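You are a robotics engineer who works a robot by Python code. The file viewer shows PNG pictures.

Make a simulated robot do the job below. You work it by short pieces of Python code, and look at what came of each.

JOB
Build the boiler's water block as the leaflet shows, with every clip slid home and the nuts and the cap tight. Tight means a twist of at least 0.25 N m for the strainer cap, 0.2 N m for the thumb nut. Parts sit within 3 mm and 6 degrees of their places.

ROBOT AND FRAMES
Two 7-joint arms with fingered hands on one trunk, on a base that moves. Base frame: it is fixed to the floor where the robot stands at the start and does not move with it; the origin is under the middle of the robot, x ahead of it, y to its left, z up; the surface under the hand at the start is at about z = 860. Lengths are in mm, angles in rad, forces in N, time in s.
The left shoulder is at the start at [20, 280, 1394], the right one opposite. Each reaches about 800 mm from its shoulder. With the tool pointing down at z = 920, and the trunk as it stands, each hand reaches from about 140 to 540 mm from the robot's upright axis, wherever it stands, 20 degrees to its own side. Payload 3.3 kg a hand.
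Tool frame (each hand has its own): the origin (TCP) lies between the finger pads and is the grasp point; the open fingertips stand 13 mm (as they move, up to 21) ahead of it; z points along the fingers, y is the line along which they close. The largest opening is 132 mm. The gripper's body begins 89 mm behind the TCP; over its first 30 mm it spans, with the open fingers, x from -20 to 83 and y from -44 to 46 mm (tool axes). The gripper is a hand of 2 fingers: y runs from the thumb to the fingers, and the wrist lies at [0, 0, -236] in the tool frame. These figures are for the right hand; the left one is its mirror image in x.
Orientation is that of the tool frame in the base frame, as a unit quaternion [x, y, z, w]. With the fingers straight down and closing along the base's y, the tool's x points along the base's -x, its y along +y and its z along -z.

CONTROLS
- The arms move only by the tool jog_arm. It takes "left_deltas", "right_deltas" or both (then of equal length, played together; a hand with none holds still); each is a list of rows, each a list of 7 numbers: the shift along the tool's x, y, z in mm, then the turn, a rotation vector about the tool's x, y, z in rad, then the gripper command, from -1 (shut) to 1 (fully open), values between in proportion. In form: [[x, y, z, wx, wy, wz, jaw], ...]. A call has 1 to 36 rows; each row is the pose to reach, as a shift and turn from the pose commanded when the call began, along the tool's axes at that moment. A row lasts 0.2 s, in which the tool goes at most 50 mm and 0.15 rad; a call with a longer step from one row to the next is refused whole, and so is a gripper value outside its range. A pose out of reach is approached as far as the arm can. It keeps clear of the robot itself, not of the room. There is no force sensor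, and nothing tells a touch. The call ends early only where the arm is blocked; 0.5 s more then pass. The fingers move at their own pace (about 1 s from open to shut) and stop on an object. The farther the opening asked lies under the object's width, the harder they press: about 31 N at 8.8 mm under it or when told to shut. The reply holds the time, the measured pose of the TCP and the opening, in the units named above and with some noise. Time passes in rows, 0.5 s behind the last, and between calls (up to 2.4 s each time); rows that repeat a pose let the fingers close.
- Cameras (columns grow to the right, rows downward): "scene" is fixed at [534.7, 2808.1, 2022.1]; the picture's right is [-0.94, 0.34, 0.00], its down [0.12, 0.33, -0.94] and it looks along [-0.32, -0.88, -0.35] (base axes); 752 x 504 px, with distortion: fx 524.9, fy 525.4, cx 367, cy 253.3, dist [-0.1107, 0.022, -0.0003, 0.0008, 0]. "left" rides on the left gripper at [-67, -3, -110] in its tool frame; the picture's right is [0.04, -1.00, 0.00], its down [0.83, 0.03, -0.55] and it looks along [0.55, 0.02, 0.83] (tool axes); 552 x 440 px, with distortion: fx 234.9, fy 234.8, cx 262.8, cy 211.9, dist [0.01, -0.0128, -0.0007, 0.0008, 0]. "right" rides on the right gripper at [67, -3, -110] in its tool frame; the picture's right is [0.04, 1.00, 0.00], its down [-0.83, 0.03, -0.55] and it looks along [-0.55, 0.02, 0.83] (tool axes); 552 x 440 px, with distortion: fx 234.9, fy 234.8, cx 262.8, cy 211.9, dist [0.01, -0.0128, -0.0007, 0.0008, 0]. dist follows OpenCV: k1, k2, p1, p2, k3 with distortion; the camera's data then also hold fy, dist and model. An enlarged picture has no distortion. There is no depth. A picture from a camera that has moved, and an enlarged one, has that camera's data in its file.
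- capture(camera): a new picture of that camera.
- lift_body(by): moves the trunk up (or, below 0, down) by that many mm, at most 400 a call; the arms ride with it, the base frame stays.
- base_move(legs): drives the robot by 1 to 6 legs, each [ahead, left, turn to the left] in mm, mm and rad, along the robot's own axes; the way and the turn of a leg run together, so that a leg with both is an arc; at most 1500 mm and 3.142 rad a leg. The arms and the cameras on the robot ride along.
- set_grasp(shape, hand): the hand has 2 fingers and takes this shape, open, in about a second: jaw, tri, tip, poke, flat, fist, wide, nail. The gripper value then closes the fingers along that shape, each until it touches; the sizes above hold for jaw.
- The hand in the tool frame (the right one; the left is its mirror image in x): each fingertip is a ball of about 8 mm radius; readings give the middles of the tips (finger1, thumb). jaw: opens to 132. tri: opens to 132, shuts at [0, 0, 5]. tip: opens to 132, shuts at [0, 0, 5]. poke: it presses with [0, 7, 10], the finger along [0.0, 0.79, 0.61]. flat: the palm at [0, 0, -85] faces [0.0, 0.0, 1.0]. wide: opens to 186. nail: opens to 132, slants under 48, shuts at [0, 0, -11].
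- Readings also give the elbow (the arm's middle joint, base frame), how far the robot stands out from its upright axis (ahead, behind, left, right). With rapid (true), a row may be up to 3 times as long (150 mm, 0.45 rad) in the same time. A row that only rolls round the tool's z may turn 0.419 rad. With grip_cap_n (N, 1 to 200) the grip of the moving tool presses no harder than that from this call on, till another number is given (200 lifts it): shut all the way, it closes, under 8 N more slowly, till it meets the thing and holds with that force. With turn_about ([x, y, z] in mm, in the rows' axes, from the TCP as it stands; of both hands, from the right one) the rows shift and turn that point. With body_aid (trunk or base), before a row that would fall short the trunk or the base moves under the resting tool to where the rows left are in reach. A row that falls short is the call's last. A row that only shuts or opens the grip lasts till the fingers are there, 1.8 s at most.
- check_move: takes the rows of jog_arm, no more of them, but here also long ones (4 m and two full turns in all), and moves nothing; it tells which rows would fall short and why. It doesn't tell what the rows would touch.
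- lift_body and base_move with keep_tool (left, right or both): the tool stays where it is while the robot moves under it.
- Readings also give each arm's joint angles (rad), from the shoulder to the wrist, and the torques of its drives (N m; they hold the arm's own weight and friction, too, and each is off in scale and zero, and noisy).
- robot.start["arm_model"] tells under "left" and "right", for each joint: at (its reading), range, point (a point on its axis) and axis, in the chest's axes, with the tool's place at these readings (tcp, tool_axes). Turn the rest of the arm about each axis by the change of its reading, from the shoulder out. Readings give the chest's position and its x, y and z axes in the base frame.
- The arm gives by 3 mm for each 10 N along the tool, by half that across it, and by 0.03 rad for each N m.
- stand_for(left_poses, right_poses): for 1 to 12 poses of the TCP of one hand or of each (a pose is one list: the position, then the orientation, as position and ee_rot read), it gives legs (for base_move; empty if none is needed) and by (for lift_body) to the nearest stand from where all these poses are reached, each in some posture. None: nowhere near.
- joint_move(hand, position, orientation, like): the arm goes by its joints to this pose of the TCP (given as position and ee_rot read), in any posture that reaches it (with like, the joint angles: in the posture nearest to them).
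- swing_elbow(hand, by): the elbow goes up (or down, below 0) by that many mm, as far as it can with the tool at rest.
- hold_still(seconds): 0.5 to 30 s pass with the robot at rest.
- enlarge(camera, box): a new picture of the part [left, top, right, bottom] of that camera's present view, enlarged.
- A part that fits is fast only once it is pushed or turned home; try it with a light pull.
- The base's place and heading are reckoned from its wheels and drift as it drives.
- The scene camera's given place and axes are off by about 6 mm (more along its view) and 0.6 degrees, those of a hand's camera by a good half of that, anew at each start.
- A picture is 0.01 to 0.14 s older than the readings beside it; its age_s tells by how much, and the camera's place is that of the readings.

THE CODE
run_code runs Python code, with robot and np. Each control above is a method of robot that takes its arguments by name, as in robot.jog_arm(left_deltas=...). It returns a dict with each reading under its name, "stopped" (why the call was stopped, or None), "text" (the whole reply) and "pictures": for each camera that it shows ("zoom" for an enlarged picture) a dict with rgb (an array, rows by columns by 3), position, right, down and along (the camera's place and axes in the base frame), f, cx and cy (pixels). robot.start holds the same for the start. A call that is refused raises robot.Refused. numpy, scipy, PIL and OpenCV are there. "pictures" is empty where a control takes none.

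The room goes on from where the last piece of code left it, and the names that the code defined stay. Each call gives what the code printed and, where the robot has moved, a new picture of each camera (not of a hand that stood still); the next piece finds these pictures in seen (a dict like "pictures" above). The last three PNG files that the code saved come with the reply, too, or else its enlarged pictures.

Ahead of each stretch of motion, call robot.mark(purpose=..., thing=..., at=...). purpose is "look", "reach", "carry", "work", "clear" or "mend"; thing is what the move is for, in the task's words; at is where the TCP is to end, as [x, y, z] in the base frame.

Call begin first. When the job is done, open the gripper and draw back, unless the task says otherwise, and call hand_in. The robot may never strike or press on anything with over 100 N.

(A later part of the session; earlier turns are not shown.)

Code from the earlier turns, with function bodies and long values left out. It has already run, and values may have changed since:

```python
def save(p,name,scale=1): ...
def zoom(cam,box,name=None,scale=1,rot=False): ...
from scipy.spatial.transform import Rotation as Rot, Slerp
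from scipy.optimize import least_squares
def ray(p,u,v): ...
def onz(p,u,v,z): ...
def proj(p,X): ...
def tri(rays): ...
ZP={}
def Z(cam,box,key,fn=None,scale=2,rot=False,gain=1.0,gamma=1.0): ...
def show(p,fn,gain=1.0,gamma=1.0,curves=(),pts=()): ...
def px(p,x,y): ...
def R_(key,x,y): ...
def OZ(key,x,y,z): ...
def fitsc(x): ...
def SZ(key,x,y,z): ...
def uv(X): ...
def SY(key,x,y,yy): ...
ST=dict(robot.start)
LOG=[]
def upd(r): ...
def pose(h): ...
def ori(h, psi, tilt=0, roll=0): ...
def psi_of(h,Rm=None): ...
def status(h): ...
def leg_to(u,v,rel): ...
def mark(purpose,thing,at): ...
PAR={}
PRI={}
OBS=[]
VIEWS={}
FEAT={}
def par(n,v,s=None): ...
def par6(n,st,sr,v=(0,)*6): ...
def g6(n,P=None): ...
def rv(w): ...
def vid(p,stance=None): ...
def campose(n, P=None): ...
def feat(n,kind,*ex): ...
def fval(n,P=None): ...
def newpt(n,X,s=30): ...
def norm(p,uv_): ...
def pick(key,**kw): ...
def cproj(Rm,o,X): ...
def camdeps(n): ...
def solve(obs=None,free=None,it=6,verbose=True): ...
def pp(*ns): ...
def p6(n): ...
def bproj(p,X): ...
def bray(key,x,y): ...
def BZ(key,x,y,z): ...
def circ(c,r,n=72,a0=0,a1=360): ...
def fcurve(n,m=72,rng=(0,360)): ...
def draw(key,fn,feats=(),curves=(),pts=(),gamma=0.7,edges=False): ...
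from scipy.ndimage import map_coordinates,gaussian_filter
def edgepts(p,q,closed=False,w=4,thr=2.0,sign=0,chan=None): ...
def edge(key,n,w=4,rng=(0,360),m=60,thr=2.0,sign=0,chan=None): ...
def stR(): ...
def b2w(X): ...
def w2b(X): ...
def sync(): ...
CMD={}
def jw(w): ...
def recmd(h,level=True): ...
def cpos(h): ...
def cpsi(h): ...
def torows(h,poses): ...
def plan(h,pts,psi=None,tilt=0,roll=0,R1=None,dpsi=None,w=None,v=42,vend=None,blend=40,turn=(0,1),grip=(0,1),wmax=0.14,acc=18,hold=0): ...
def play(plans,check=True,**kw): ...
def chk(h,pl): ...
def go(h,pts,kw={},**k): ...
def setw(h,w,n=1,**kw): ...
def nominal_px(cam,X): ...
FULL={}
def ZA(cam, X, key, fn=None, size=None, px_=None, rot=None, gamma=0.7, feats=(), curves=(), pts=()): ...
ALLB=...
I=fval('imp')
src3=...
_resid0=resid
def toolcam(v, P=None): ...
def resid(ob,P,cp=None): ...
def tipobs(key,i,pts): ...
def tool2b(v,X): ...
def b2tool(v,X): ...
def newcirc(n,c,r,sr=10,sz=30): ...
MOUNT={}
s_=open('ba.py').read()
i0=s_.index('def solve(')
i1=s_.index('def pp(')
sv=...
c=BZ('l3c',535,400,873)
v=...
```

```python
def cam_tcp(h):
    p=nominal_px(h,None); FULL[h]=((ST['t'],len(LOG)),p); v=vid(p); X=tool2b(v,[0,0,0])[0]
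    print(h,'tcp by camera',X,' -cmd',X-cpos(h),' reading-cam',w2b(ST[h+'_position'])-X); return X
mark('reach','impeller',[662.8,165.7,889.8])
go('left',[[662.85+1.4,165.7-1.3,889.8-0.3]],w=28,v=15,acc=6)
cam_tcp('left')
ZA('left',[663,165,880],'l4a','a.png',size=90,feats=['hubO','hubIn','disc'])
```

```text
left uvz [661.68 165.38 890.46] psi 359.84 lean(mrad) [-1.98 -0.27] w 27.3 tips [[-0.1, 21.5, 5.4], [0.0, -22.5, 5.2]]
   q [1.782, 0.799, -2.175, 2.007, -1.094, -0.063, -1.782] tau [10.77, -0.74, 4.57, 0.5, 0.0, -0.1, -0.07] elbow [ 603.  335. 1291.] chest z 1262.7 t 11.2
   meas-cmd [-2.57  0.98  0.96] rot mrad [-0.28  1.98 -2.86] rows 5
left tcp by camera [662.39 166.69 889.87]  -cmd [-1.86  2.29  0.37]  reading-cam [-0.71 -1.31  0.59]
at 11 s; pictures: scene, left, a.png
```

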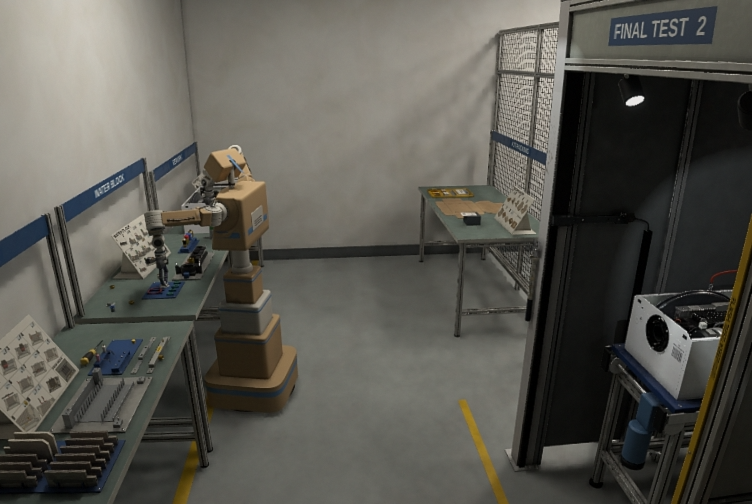

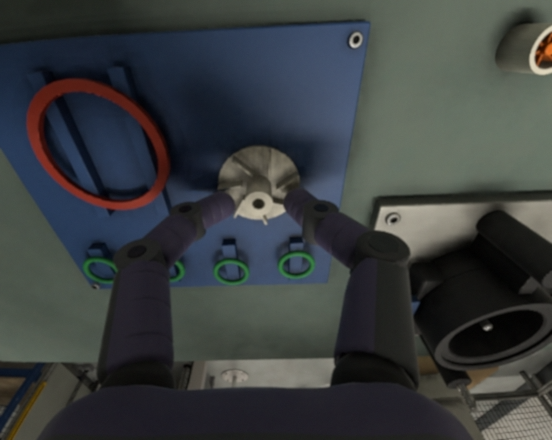

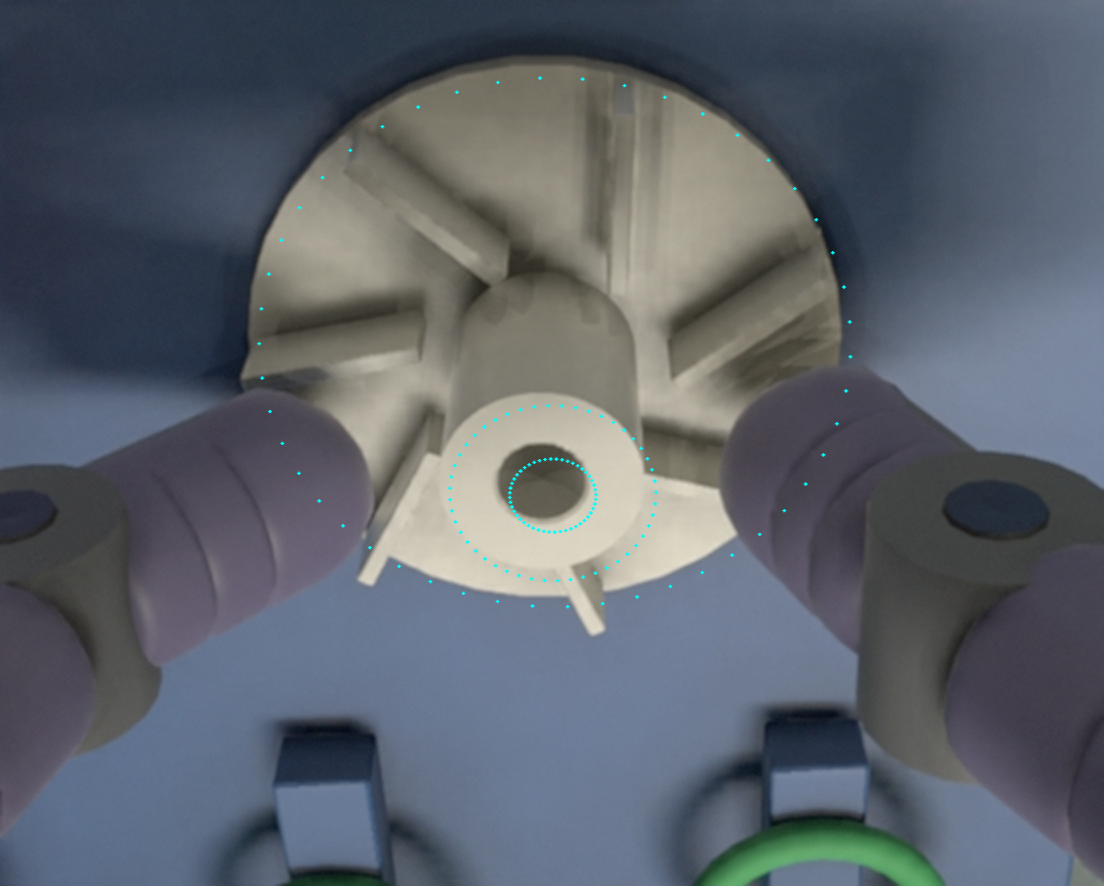

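```python
src4=r'''
def _vid_sigma():
    for v in VIEWS:
        if VIEWS[v]['cam']!='scene':
            for i in range(3): PRI[f'{v}_{i}']=(0.,0.7)
def gradimg(p):
    if 'gx' not in p:
        a=gaussian_filter((np.asarray(p['rgb']).astype(np.float32)/255)**0.7*255,(1.0,1.0,0))
        p['gx']=np.gradient(a,axis=1);p['gy']=np.gradient(a,axis=0)
    return p['gx'],p['gy']
def coarse(p,curves,R=14):
    gx,gy=gradimg(p);h,w=gx.shape[:2];Q=[];N=[]
    for q in curves:
        t=np.gradient(q,axis=0);t/=np.linalg.norm(t,axis=1)[:,None];Q.append(q);N.append(np.c_[-t[:,1],t[:,0]])
    Q=np.vstack(Q);N=np.vstack(N);ok=(Q[:,0]>R+1)&(Q[:,0]<w-R-2)&(Q[:,1]>R+1)&(Q[:,1]<h-R-2);Q=np.round(Q[ok]).astype(int);N=N[ok]
    best=(-1,0,0)
    for dx in range(-R,R+1):
        for dy in range(-R,R+1):
            g=gx[Q[:,1]+dy,Q[:,0]+dx]*N[:,:1]+gy[Q[:,1]+dy,Q[:,0]+dx]*N[:,1:]
            s=np.minimum(np.sqrt((g**2).mean(1)),8).sum()
            if s>best[0]: best=(s,dx,dy)
    return np.array(best[1:],float)
def align(key,feats,R=14,w=2.5,free=None,quiet=False):
    # feats: names or (name,range)
    _vid_sigma();p=ZP[key];v=vid(p);fs=[(f,(0,360)) if isinstance(f,str) else f for f in feats]
    qs=[bproj(p,fcurve(n,60,r)) for n,r in fs];sh=coarse(p,qs,R) if R else np.zeros(2)
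    for (n,r),q in zip(fs,qs):
        e,_=edgepts(p,q+sh,FEAT[n][0]=='circ' and r[1]-r[0]==360,w+1)
        OBS[:]=[o for o in OBS if not(o['key']==key and o['f']==n)]
        if len(e)>=5: k=max(1,np.sqrt(len(e)/6)); OBS.append(dict(key=key,v=v,f=n,xy=norm(p,e),s=0.4*k/p['f'],k=k))
    fr=lambda n:n.startswith(v+'_') or (free is not None and free(n))
    ob=lambda:[o for o in OBS if o['v']==v]
    solve(ob(),fr,verbose=False)
    for n,r in fs: edge(key,n,w=w,rng=r)
    solve(ob(),fr,verbose=not quiet)
    if not quiet: p6(v)
def true_tcp(h,key):
    v=vid(ZP[key]);X=tool2b(v,[0,0,0])[0];Rm,o=campose(v);Rt,ot=toolcam(v);Rw=Rm@Rt.T
    Rc=stR()[0]@CMD[h][1].as_matrix()
    print(h,'true tcp',X,' -cmd',X-cpos(h),' reading-true',w2b(ST[h+'_position'])-X,'rot-cmd mrad',Rot.from_matrix(Rw@Rc.T).as_rotvec()*1000); return X
'''
exec(src4)
align('l4a',['hubO','hubIn',('disc',(-80,80))])
ZA('left',[600,30,900],'l4b','b.png',size=170,feats=ALLB)
ZA('left',[690,250,875],'l4c',size=130)
tipobs('l4a',0,[(290,393),(320,408),(350,438),(370,475),(373,510),(362,545)])
tipobs('l4a',1,[(733,535),(720,490),(727,445),(755,405),(790,378),(825,366)])
par('sealO_r',37,5);par('sealIr',31,5);PAR['sealO_u']=690;PAR['sealO_v']=251
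draw('l4c','c.png',feats=['sealO','sealI'])
true_tcp('left','l4a');print('hub in tool',b2tool(vid(ZP['l4a']),fval('imp')))
```

```text
obs 3 median rms 1.08 worst [('l4a', 'hubIn', 1.5), ('l4a', 'hubO', 0.8), ('l4a', 'disc', 0.4)]
v7 [-1.18 -0.52  0.37] mrad [-0.09  0.22 -0.05] +- [0.08 0.04 0.14 1.6  1.82 2.  ]
left true tcp [661.39 165.87 890.24]  -cmd [-2.86  1.47  0.74]  reading-true [ 0.29 -0.49  0.22] rot-cmd mrad [ 0.4   1.81 -2.84]
hub in tool [[-1.46 -0.73  2.64]]
at 11 s; pictures: b.png, c.png
```

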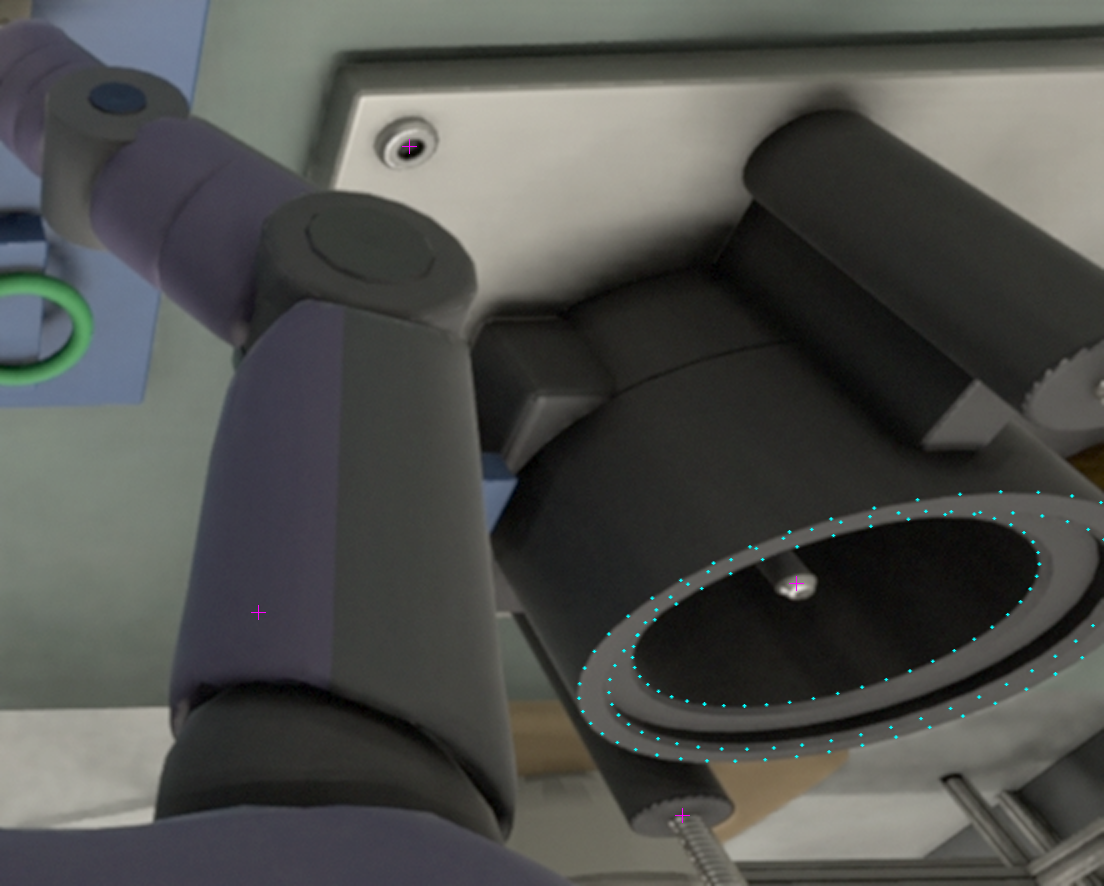

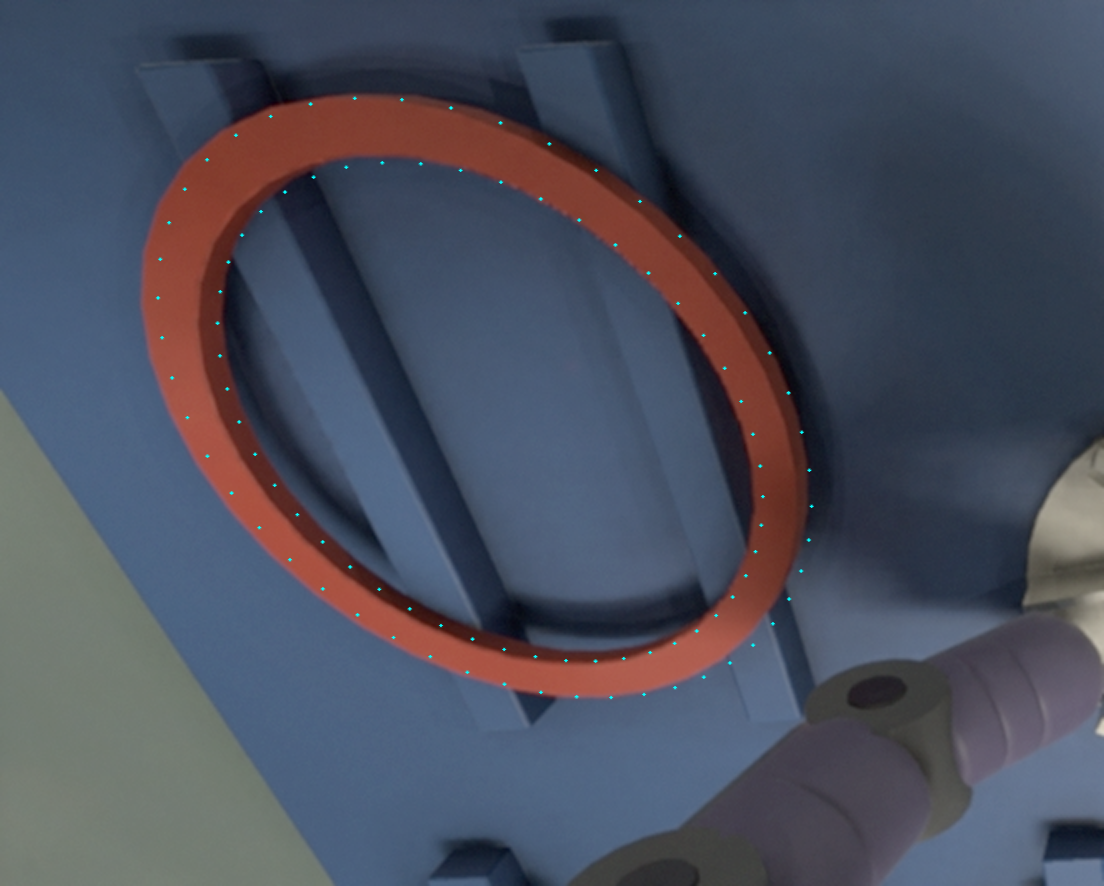

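```python
def rebase(h,X): CMD[h]=(b2w(X),CMD[h][1])
pick('l4b',scrBL=(411,148),shaft=(797,586),cBL=(360,97))
edge('l4b','hoO',w=3,rng=(-200,20));edge('l4b','hoB',w=3,rng=(-180,-40))
OBS[:]=[o for o in OBS if not(o['key']=='l4a' and o['f']=='hubIn')]
solve(); X=true_tcp('left','l4a');p6('camleft');print(b2tool(vid(ZP['l4a']),fval('imp')))
rebase('left',X); I=fval('imp')
tgt=[I[0],I[1]+0.6,I[2]+2.4]
p_=b2w(tgt);R0_=CMD['left'][1]
play({'left':[(p_,R0_,jw(26)),(p_,R0_,jw(22)),(p_,R0_,-1)]},grip_cap_n=10)
ZA('left',[663,165,880],'l5a','a.png',size=90,feats=['hubO','hubIn','disc'])
```

```text
obs 182 median rms 0.53 worst [('r1b', 'rR1', 1.6), ('r1a', 'rR4', 1.4), ('l1c', 'sL4', 1.4), ('r0b', 'studB', 1.3), ('r0b', 'slO', 1.3)]
left true tcp [661.93 165.83 889.84]  -cmd [-2.38  1.85  0.33]  reading-true [-0.19 -0.87  0.62] rot-cmd mrad [ 0.59  1.89 -1.68]
camleft [ 2.74 -3.32 -1.44] mrad [ 4.03  2.91 -1.62] +- [0.34 0.34 1.22 1.49 1.62 1.83]
[[-1.08 -0.45  4.13]]
left uvz [663.17 165.79 889.07] psi 359.84 lean(mrad) [0. 0.] w 11.0 tips [[-0.4, 13.9, 5.0], [0.3, -13.3, 4.1]]
   q [1.778, 0.798, -2.175, 2.0, -1.091, -0.063, -1.785] tau [10.81, -1.37, 4.24, 0.92, -0.05, -0.05, -0.04] elbow [ 604.  331. 1290.] chest z 1262.7 t 13.2
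   meas-cmd [ 0.17 -0.19  0.96] rot mrad [-0.   -0.   -2.86] rows 3
at 13 s; pictures: scene, left, a.png
```

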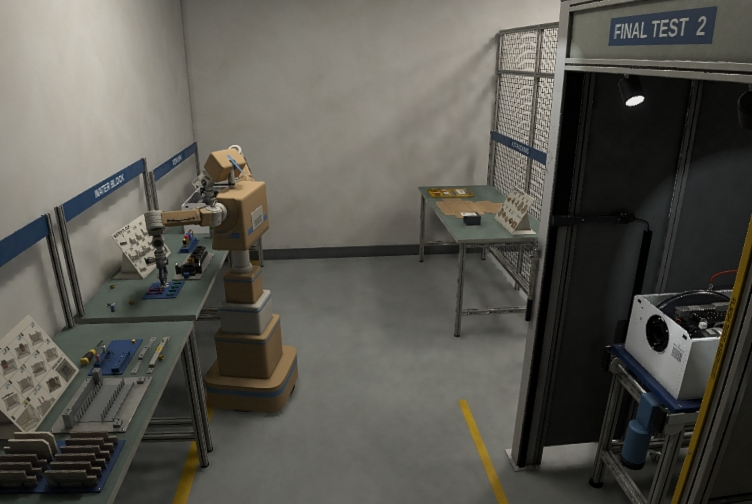

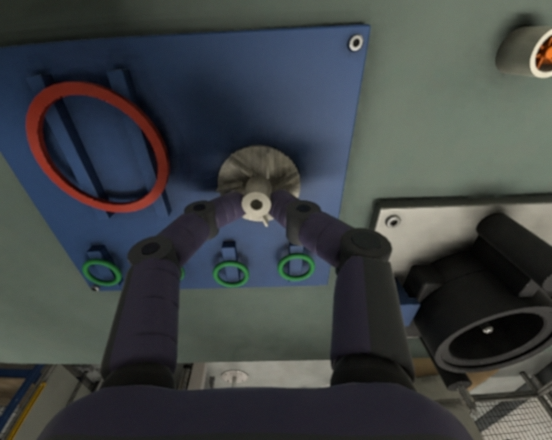

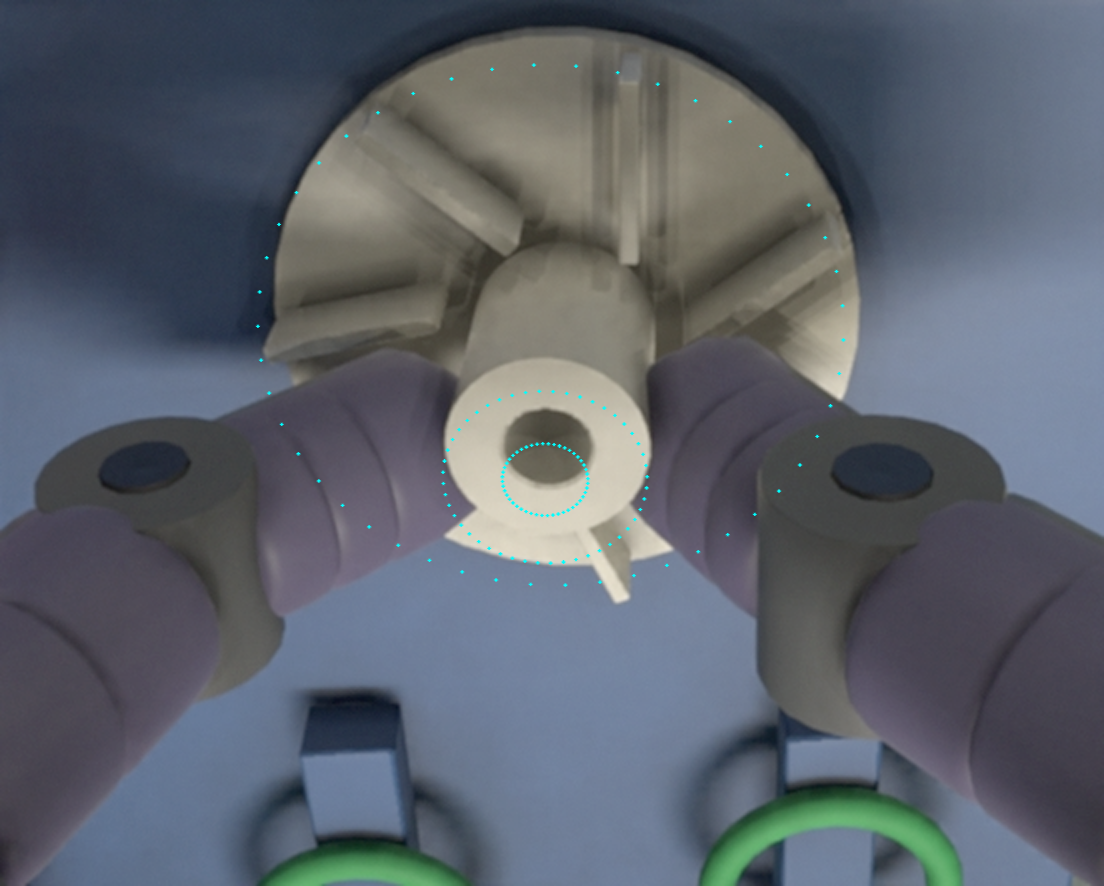

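```python
src5=r'''
def tproj(p,X):
    Rt,ot=toolcam(vid(p)); return cproj(Rt,ot,X)*p['f']+[p['cx'],p['cy']]
# part frame: z up along the part's axis; pose x = (tx,ty,tz,rx,ry,rz) in the tool frame, rest orientation: part z = -tool z
FLIP=np.diag([-1.,1,-1])
def pcurve(c,x,m=60):
    if c[0]=='c':
        _,ctr,r,rng=c; L=circ(ctr if hasattr(ctr,'__len__') else (0,0,ctr),r,m,*rng)
    elif c[0]=='l': L=np.array(c[1])+np.linspace(0.1,0.9,m//3)[:,None]*(np.array(c[2],float)-c[1])
    else: L=np.atleast_2d(np.array(c[1],float))
    return L@(rv(x[3:])@FLIP).T+x[:3]
def ppt(x,L): return np.array(L,float)@(rv(x[3:])@FLIP).T+x[:3]
def fitpart(items,x0,sig=(5,5,5,0.1,0.1,0.1),R=14,fn=None,ws=(4,2.5),gamma=0.7,thr=2.0,xp=None):
    # items: list of (key, curve); a point curve is ('p',L,(x,y))
    x=np.array(x0,float);xp=np.array(x0 if xp is None else xp,float)
    for it,w in enumerate(ws):
        E=[]
        for key,c in items:
            p=ZP[key]
            if c[0]=='p': E.append(np.array([px(p,*c[2])]));continue
            q=tproj(p,pcurve(c,x))
            if it==0 and R: q=q+coarse(p,[q],R)
            e,_=edgepts(p,q,c[0]=='c' and c[3][1]-c[3][0]==360,w,thr);E.append(e)
        def res(x):
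            out=[]
            for (key,c),e in zip(items,E):
                if len(e)==0: continue
                p=ZP[key]
                if c[0]=='p': out.append((tproj(p,pcurve(c,x))-e).ravel()*1.5);continue
                cc=('c',c[1],c[2],(0,360)) if c[0]=='c' else c
                q=tproj(p,pcurve(cc,x,360 if c[0]=='c' else 6));t=np.gradient(q,axis=0);t/=np.linalg.norm(t,axis=1)[:,None]
                j=np.argmin(((e[:,None]-q[None])**2).sum(2),1);d=e-q[j];out.append(d[:,0]*-t[j,1]+d[:,1]*t[j,0])
            return np.r_[np.concatenate(out),(x-xp)/np.array(sig)*1.5]
        s=least_squares(res,x,loss='cauchy',f_scale=1.0,x_scale=[1,1,1,.02,.02,.02]);x=s.x
    print('part in tool',x[:3],'deg',np.degrees(x[3:]),'med res',round(float(np.median(np.abs(s.fun))),2),[len(e) for e in E])
    if fn:
        for key,f in (fn.items() if isinstance(fn,dict) else [(items[0][0],fn)]):
            v=vid(ZP[key]);draw(key,f,curves=[tool2b(v,pcurve(c,x,48)) for k,c in items if k==key],feats=[o['f'] for o in OBS if o['key']==key],gamma=gamma)
    return x
def part_w(key,x,L):
    v=vid(ZP[key]); A=tool2b(v,ppt(x,[L,np.array(L)+[0,0,1.],np.array(L)+[1.,0,0]])); ax=A[1]-A[0]; ex=A[2]-A[0]
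    print('point',A[0],'axis lean deg (u,v)',np.degrees(ax[:2]),'x-dir %.2f'%np.degrees(np.arctan2(ex[1],ex[0]))); return A[0],ax
'''
exec(src5)
ZA('left',[660,80,880],'l5b','b.png',size=220,feats=ALLB+['trayscr'])
IMPC=[('c',0,PAR['hubR'],(0,360)),('c',0,PAR['hubI'],(0,360)),('c',PAR['discZ']-PAR['imp_z'],PAR['discR'],(-85,85))]
xi=fitpart([('l5a',c) for c in IMPC],[-2.5,-0.5,3,0,0,0],fn='a.png',R=10)
print(b2tool(vid(ZP['l5a']),fval('imp')))
```

```text
part in tool [-2.72  0.64  0.8 ] deg [ 3.71  0.11 -0.26] med res 0.53 [56, 60, 51]
[[0.22 0.98 0.79]]
at 13 s; pictures: b.png, a.png
```

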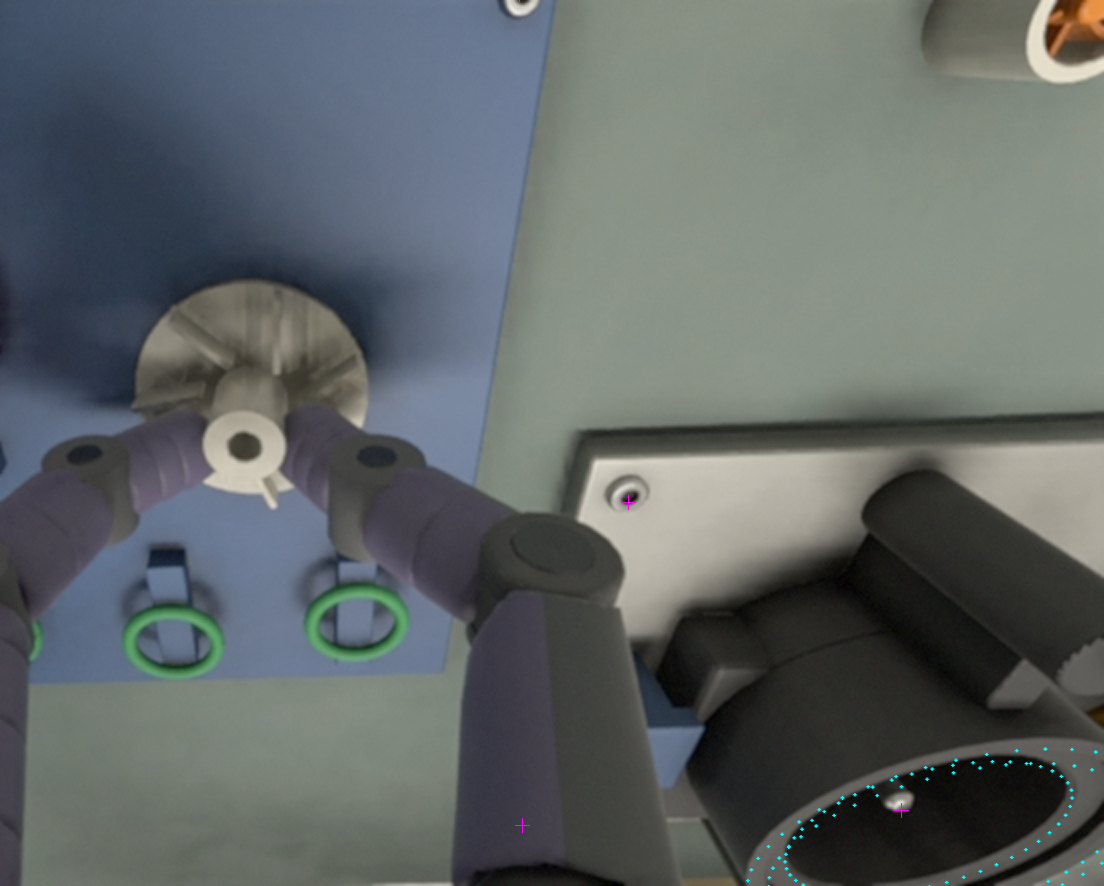

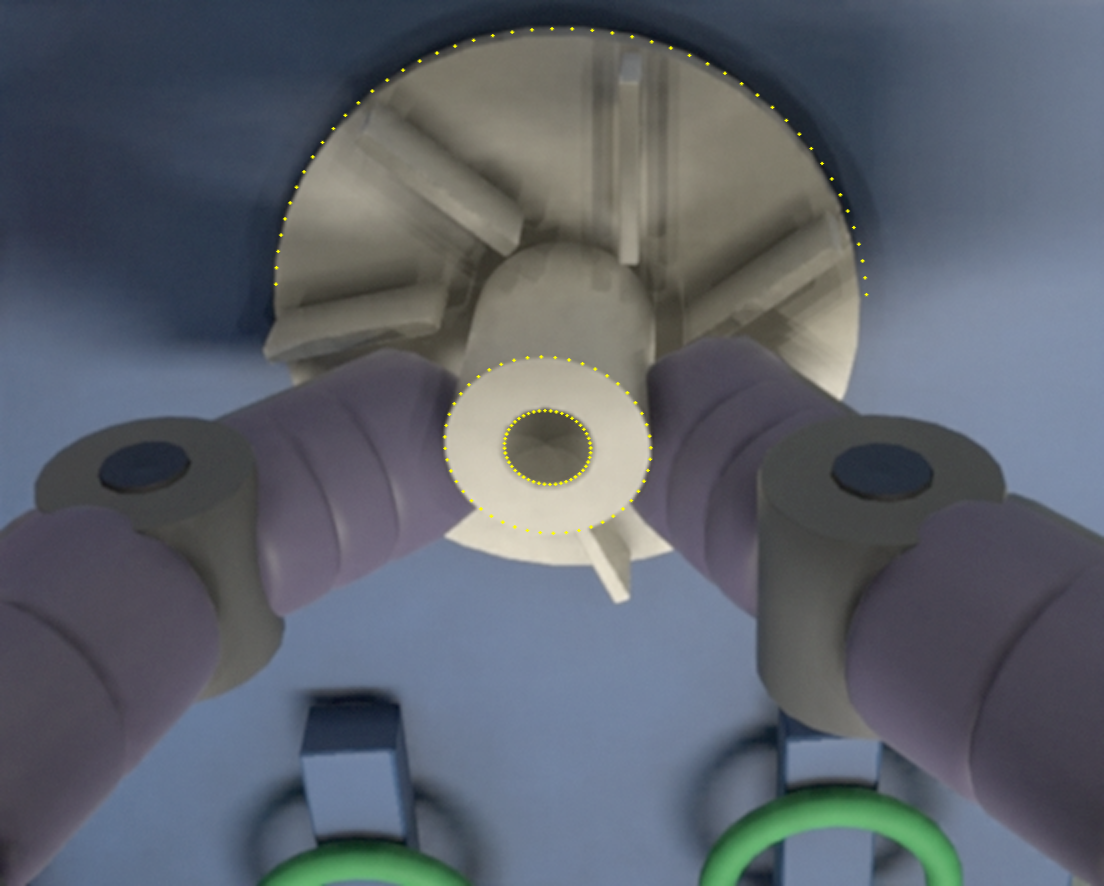

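```python
pick('l5b',scrBL=(629,495),shaft=(899,802),cBL=(594,459))
v=vid(ZP['l5b']);solve([o for o in OBS if o['v']==v],lambda n:n.startswith(v+'_'));p6(v);true_tcp('left','l5b')
part_w('l5a',xi,[0,0,0])
def aim(h,x,L,target,psi,level=True):
    # tool pose (block frame position, base rotation) that puts part point L on target with the part upright
    Rb=ori(h,psi)
    if level: Rb=Rb*Rot.from_rotvec([x[3],x[4],0]).inv()
    off=stR()[0]@Rb.apply(ppt(x,L)); return np.array(target,float)-off,Rb
P1,R1=aim('left',xi,[0,0,-23],[564,5,921],0); print(P1)
mark('carry','impeller',P1)
c=cpos('left')
go('left',[[c[0],c[1],965],[P1[0],P1[1],968],P1],R1=R1,v=35,blend=35,turn=(0.2,0.8))
ZA('left',[564,5,918],'l6a','a.png',size=125,feats=ALLB)
```

```text
obs 3 median rms 0.9 worst [('l5b', 'scrBL', 1.0), ('l5b', 'shaft', 0.8), ('l5b', 'cBL', 0.4)]
v8 [-0.56  0.27  0.63] mrad [-1.5  1.8 -1.3] +- [0.33 0.26 0.32 1.87 1.85 1.72]
left true tcp [662.6  164.49 887.13]  -cmd [-0.4  -1.49 -0.98]  reading-true [0.57 1.3  1.94] rot-cmd mrad [-0.72  1.77 -3.22]
point [665.33 165.12 886.32] axis lean deg (u,v) [0.23 3.75] x-dir 0.13
[561.28   4.31 944.75]
left uvz [562.41   4.35 944.6 ] psi 0.12 lean(mrad) [ 2.97 65.02] w 10.0 tips [[-0.1, 13.1, 5.1], [0.7, -10.8, 3.4]]
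   q [1.827, 0.175, -1.923, 2.182, -1.236, 0.059, -0.967] tau [11.04, 0.24, 4.46, 0.27, -0.11, 0.01, 0.0] elbow [ 632.  156. 1326.] chest z 1265.0 t 16.4
   meas-cmd [ 1.14  0.04 -0.15] rot mrad [ 0.26 -1.14  1.2 ] rows 10
at 16 s; pictures: scene, left, a.png
```

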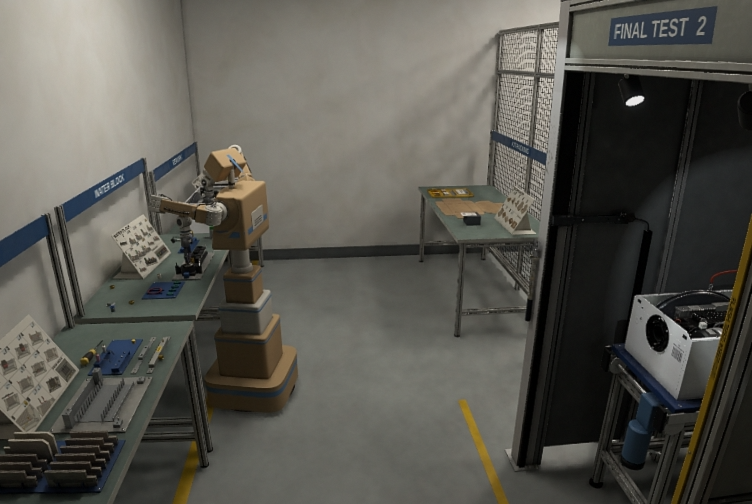

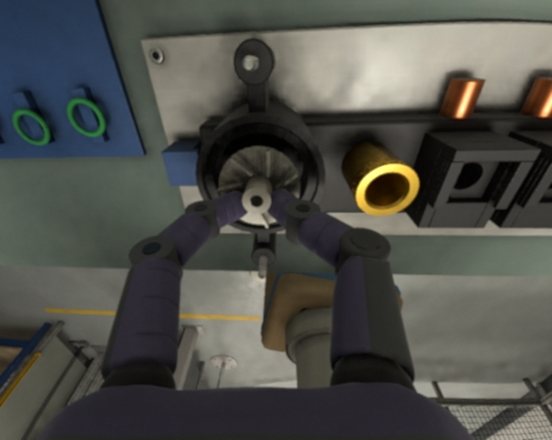

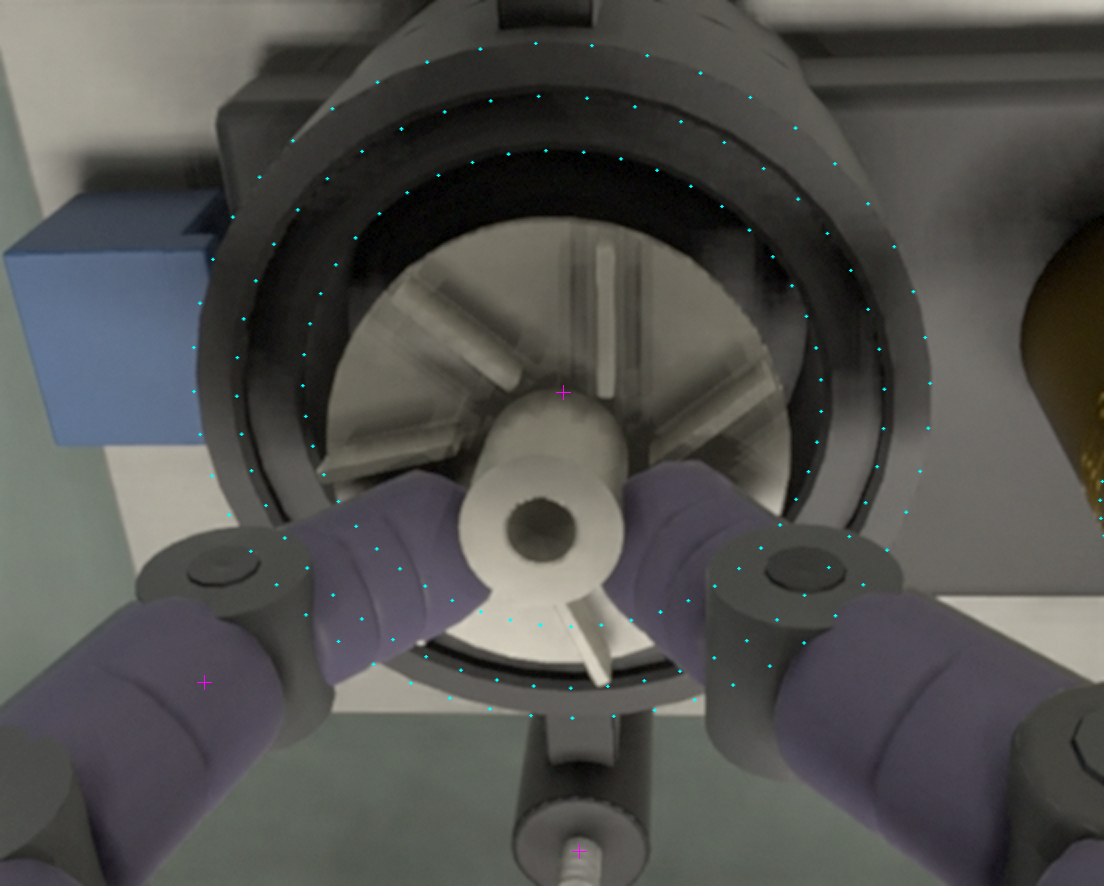

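```python
par('postR',10,3);feat('pcB','circ','564+sd',5,'postZ','postR');feat('pcF','circ','564-sd',5,'postZ','postR')
ZA('left',[630,30,915],'l6b',size=120);ZA('left',[564,-70,925],'l6c',size=70);ZA('left',[498,5,920],'l6d',size=50);ZA('left',[564,5,930],'l6e',size=75)
align('l6a',[('hoO',(-110,110))],R=6)
align('l6c',['slO'],R=5)
fr=lambda n:n=='postR'
align('l6b',['pcB'],R=5,free=fr);align('l6d',[('pcF',(-150,150))],R=5,free=fr)
for k in('l2a','l1a','l3b'):
    for n in('pcB','pcF'): edge(k,n,w=2.5)
solve();pp('postR','postZ','hoZ','sd','slV','slR','slZ','hoR');p6('camleft')
xi=fitpart([('l6e',c) for c in IMPC],xi,fn='a.png',R=5)
true_tcp('left','l6a');part_w('l6e',xi,[0,0,-23]);part_w('l6e',xi,[0,0,0])
draw('l6b','b.png',feats=ALLB+['pcB'])
ZA('scene',[564,5,930],'s6a','c.png',size=200,feats=['hoO','pcB','pcF'],curves=[tool2b(vid(ZP['l6e']),pcurve((c[0],c[1],c[2],(0,360)),xi,36)) for c in IMPC])
```

```text
obs 1 median rms 1.07 worst [('l6a', 'hoO', 0.6)]
v9 [0.06 0.17 0.55] mrad [0.32 0.03 0.01] +- [0.08 0.09 0.22 1.92 1.97 2.  ]
obs 2 median rms 1.7 worst [('l6c', 'slO', 1.2), ('l6a', 'hoO', 1.1)]
v9 [0.11 0.35 0.2 ] mrad [-0.27  1.89  0.22] +- [0.07 0.06 0.1  1.47 1.74 0.89]
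obs 3 median rms 1.6 worst [('l6c', 'slO', 1.4), ('l6a', 'hoO', 1.0), ('l6b', 'pcB', 0.3)]
v9 [0.08 0.33 0.17] mrad [-0.    2.33  0.32] +- [0.06 0.05 0.09 1.39 1.67 0.53]
obs 4 median rms 1.73 worst [('l6a', 'hoO', 1.3), ('l6c', 'slO', 1.0), ('l6d', 'pcF', 0.9), ('l6b', 'pcB', 0.2)]
v9 [0.03 0.32 0.07] mrad [-0.84  1.66  0.96] +- [0.04 0.05 0.07 1.02 1.16 0.38]
obs 195 median rms 0.55 worst [('l1a', 'pcF', 1.7), ('l1a', 'pcB', 1.6), ('r1b', 'rR1', 1.6), ('r1a', 'rR4', 1.4), ('r0b', 'studB', 1.4)]
postR=9.85(0.02)  postZ=915.29(1.09)  hoZ=914.91(1.10)  sd=66.04(0.10)  slV=-70.02(0.11)  slR=17.06(0.03)  slZ=927.65(1.09)  hoR=41.94(0.06)
camleft [ 2.74 -3.31 -1.54] mrad [ 4.06  2.91 -1.22] +- [0.33 0.33 1.22 1.33 1.48 1.68]
part in tool [-4.24  0.48  2.06] deg [ 3.58  7.83 -0.64] med res 0.33 [49, 59, 43]
left true tcp [562.08   4.03 943.88]  -cmd [ 0.98 -0.32 -0.89]  reading-true [0.16 0.37 0.73] rot-cmd mrad [-1.47  1.22 -1.72]
point [563.21   4.63 919.07] axis lean deg (u,v) [7.74 0.  ] x-dir 0.85
point [566.31   4.63 941.86] axis lean deg (u,v) [7.74 0.  ] x-dir 0.85
at 16 s; pictures: a.png, b.png, c.png
```

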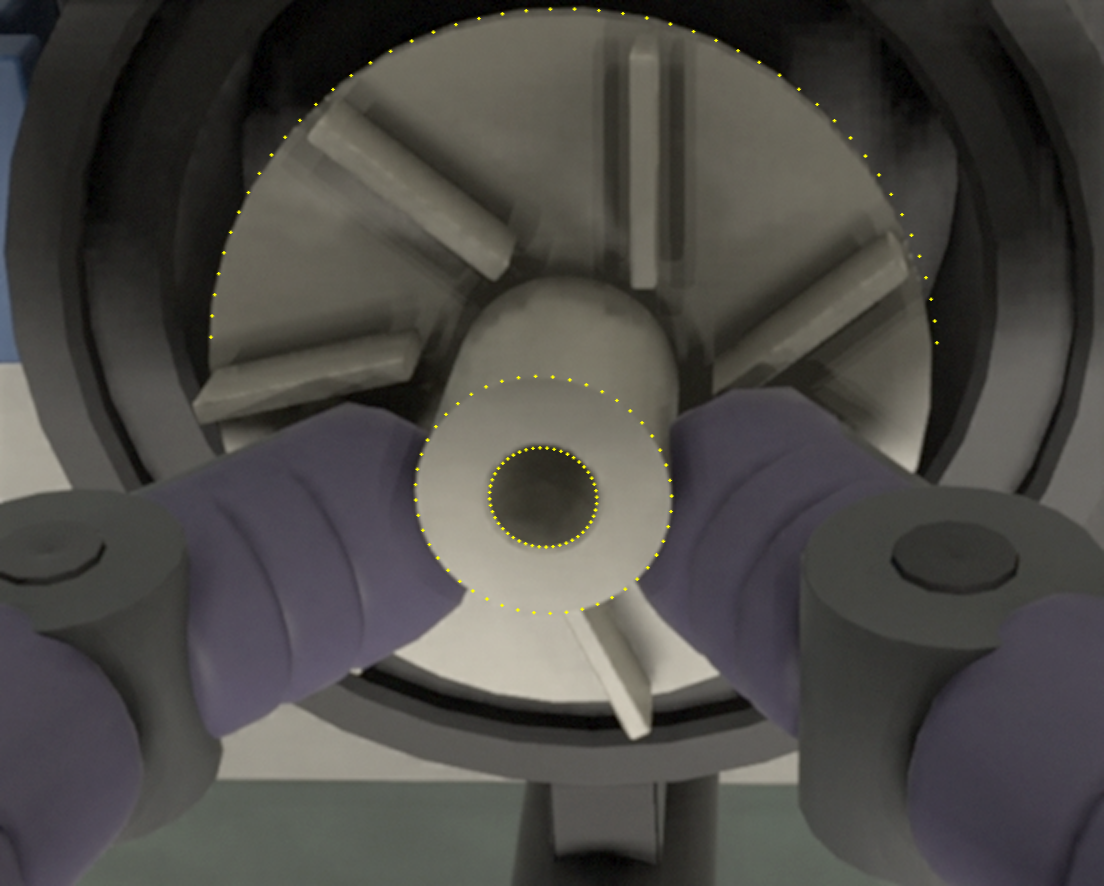

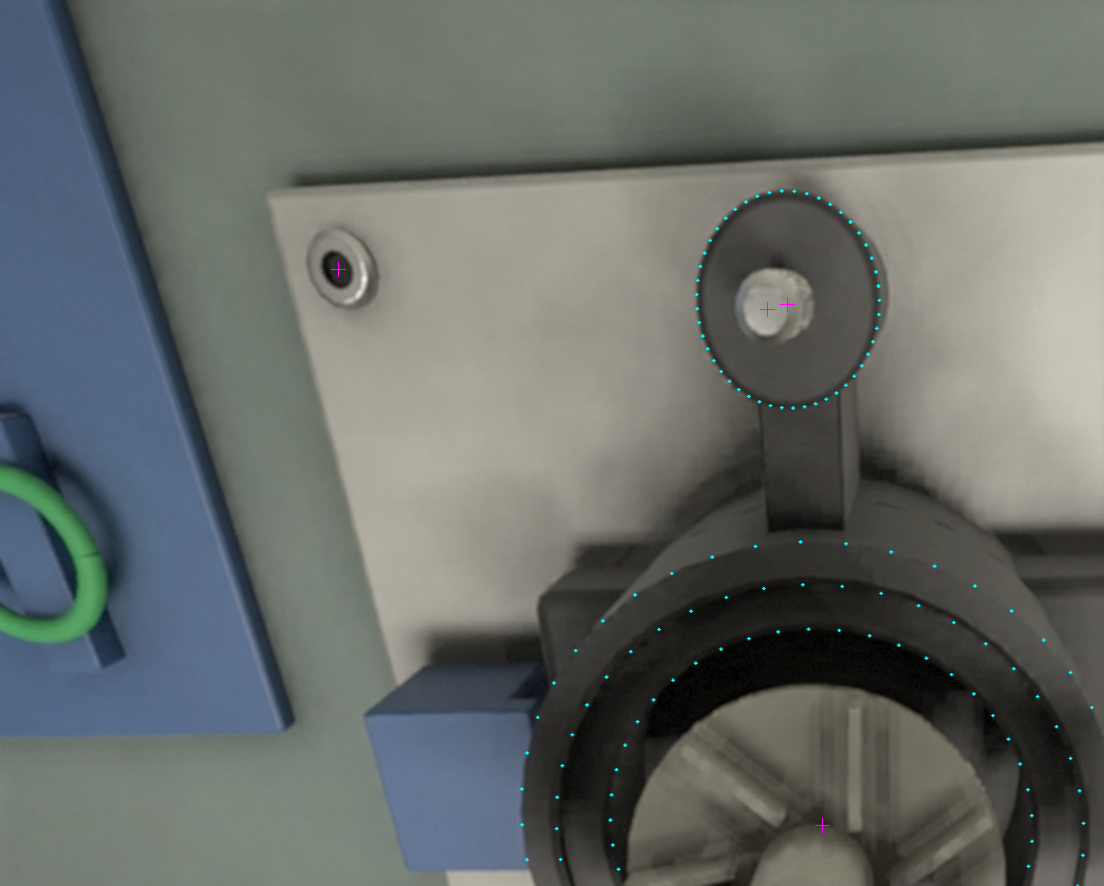

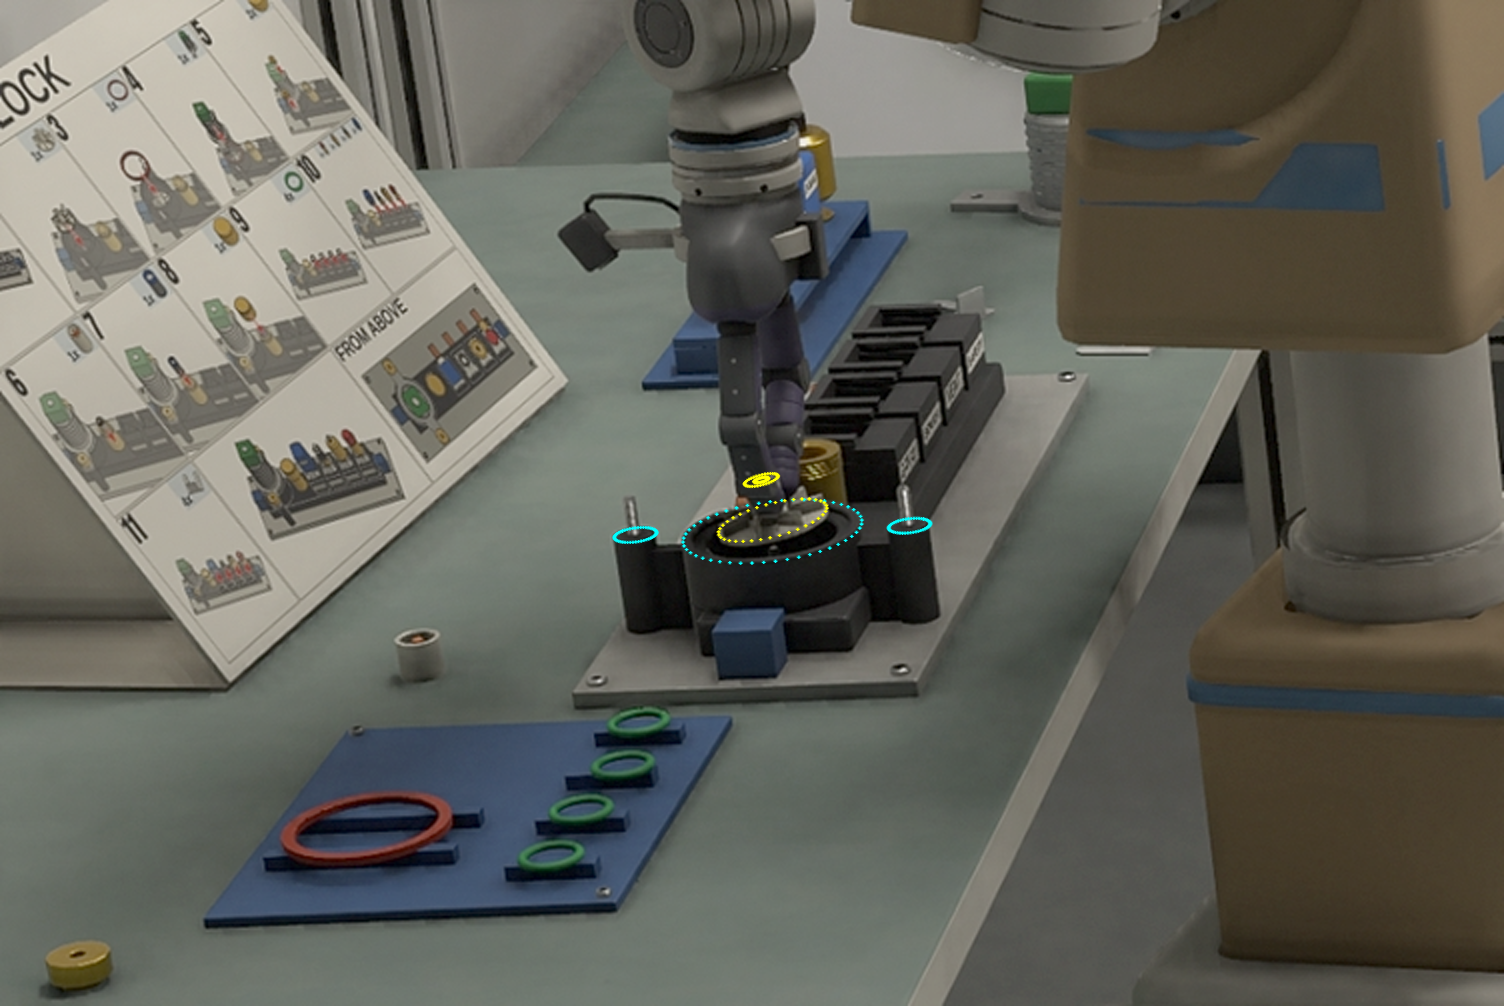

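```python
pp('shaftZ','hoZ','reZ','plZ')
X=true_tcp('left','l6a');rebase('left',X)
mark('carry','impeller',X+[-1.8,0.37,-26])
go('left',[X+[0.8,0.37,-10],X+[0.8,0.37,-18],X+[-1.8,0.37,-26]],v=6,acc=3,blend=3)
ZA('left',[564,5,910],'l7a',size=125);ZA('left',[564,-70,925],'l7c',size=70);ZA('left',[630,5,915],'l7b',size=60);ZA('left',[564,5,905],'l7e',size=75)
align('l7c',['slO'],R=16,quiet=True);align('l7b',['pcB'],R=8,quiet=True);align('l7a',[('hoO',(-100,100))],R=3)
xi=fitpart([('l7e',c) for c in IMPC],xi,fn='a.png',R=14)
true_tcp('left','l7a');part_w('l7e',xi,[0,0,-23]);part_w('l7e',xi,[0,0,0])
draw('l7a','b.png',feats=['hoO','hoB'])
```

```text
shaftZ=904.14(1.11)  hoZ=914.91(1.10)  reZ=910.30(1.10)  plZ=864.75(1.12)
left true tcp [562.08   4.03 943.88]  -cmd [ 0.98 -0.32 -0.89]  reading-true [0.16 0.37 0.73] rot-cmd mrad [-1.47  1.22 -1.72]
left uvz [560.9    3.6  919.01] psi 0.11 lean(mrad) [ 4.95 65.29] w 9.9 tips [[-0.1, 13.1, 5.1], [0.5, -13.1, 5.2]]
   q [1.778, 0.155, -1.986, 2.154, -1.201, -0.012, -0.981] tau [9.85, -0.4, 4.1, 1.6, 0.25, 0.8, 0.0] elbow [ 636.  153. 1312.] chest z 1263.3 t 18.3
   meas-cmd [ 0.62 -0.79  1.13] rot mrad [ 0.54 -3.12  1.14] rows 7
obs 3 median rms 1.25 worst [('l7b', 'pcB', 1.1), ('l7a', 'hoO', 0.9), ('l7c', 'slO', 0.8)]
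v10 [ 0.   -0.08  0.21] mrad [-0.95  3.36 -0.73] +- [0.03 0.02 0.09 1.3  1.39 0.39]
part in tool [-3.47  0.48  1.45] deg [ 6.31  1.79 -0.89] med res 0.36 [55, 60, 46]
left true tcp [561.26   5.13 918.45]  -cmd [0.98 0.73 0.57]  reading-true [-0.36 -1.53  0.56] rot-cmd mrad [-1.07  2.43 -0.95]
point [564.02   4.64 894.07] axis lean deg (u,v) [1.77 2.66] x-dir 0.90
point [564.73   5.71 917.03] axis lean deg (u,v) [1.77 2.66] x-dir 0.90
at 18 s; pictures: scene, left, a.png, b.png
```

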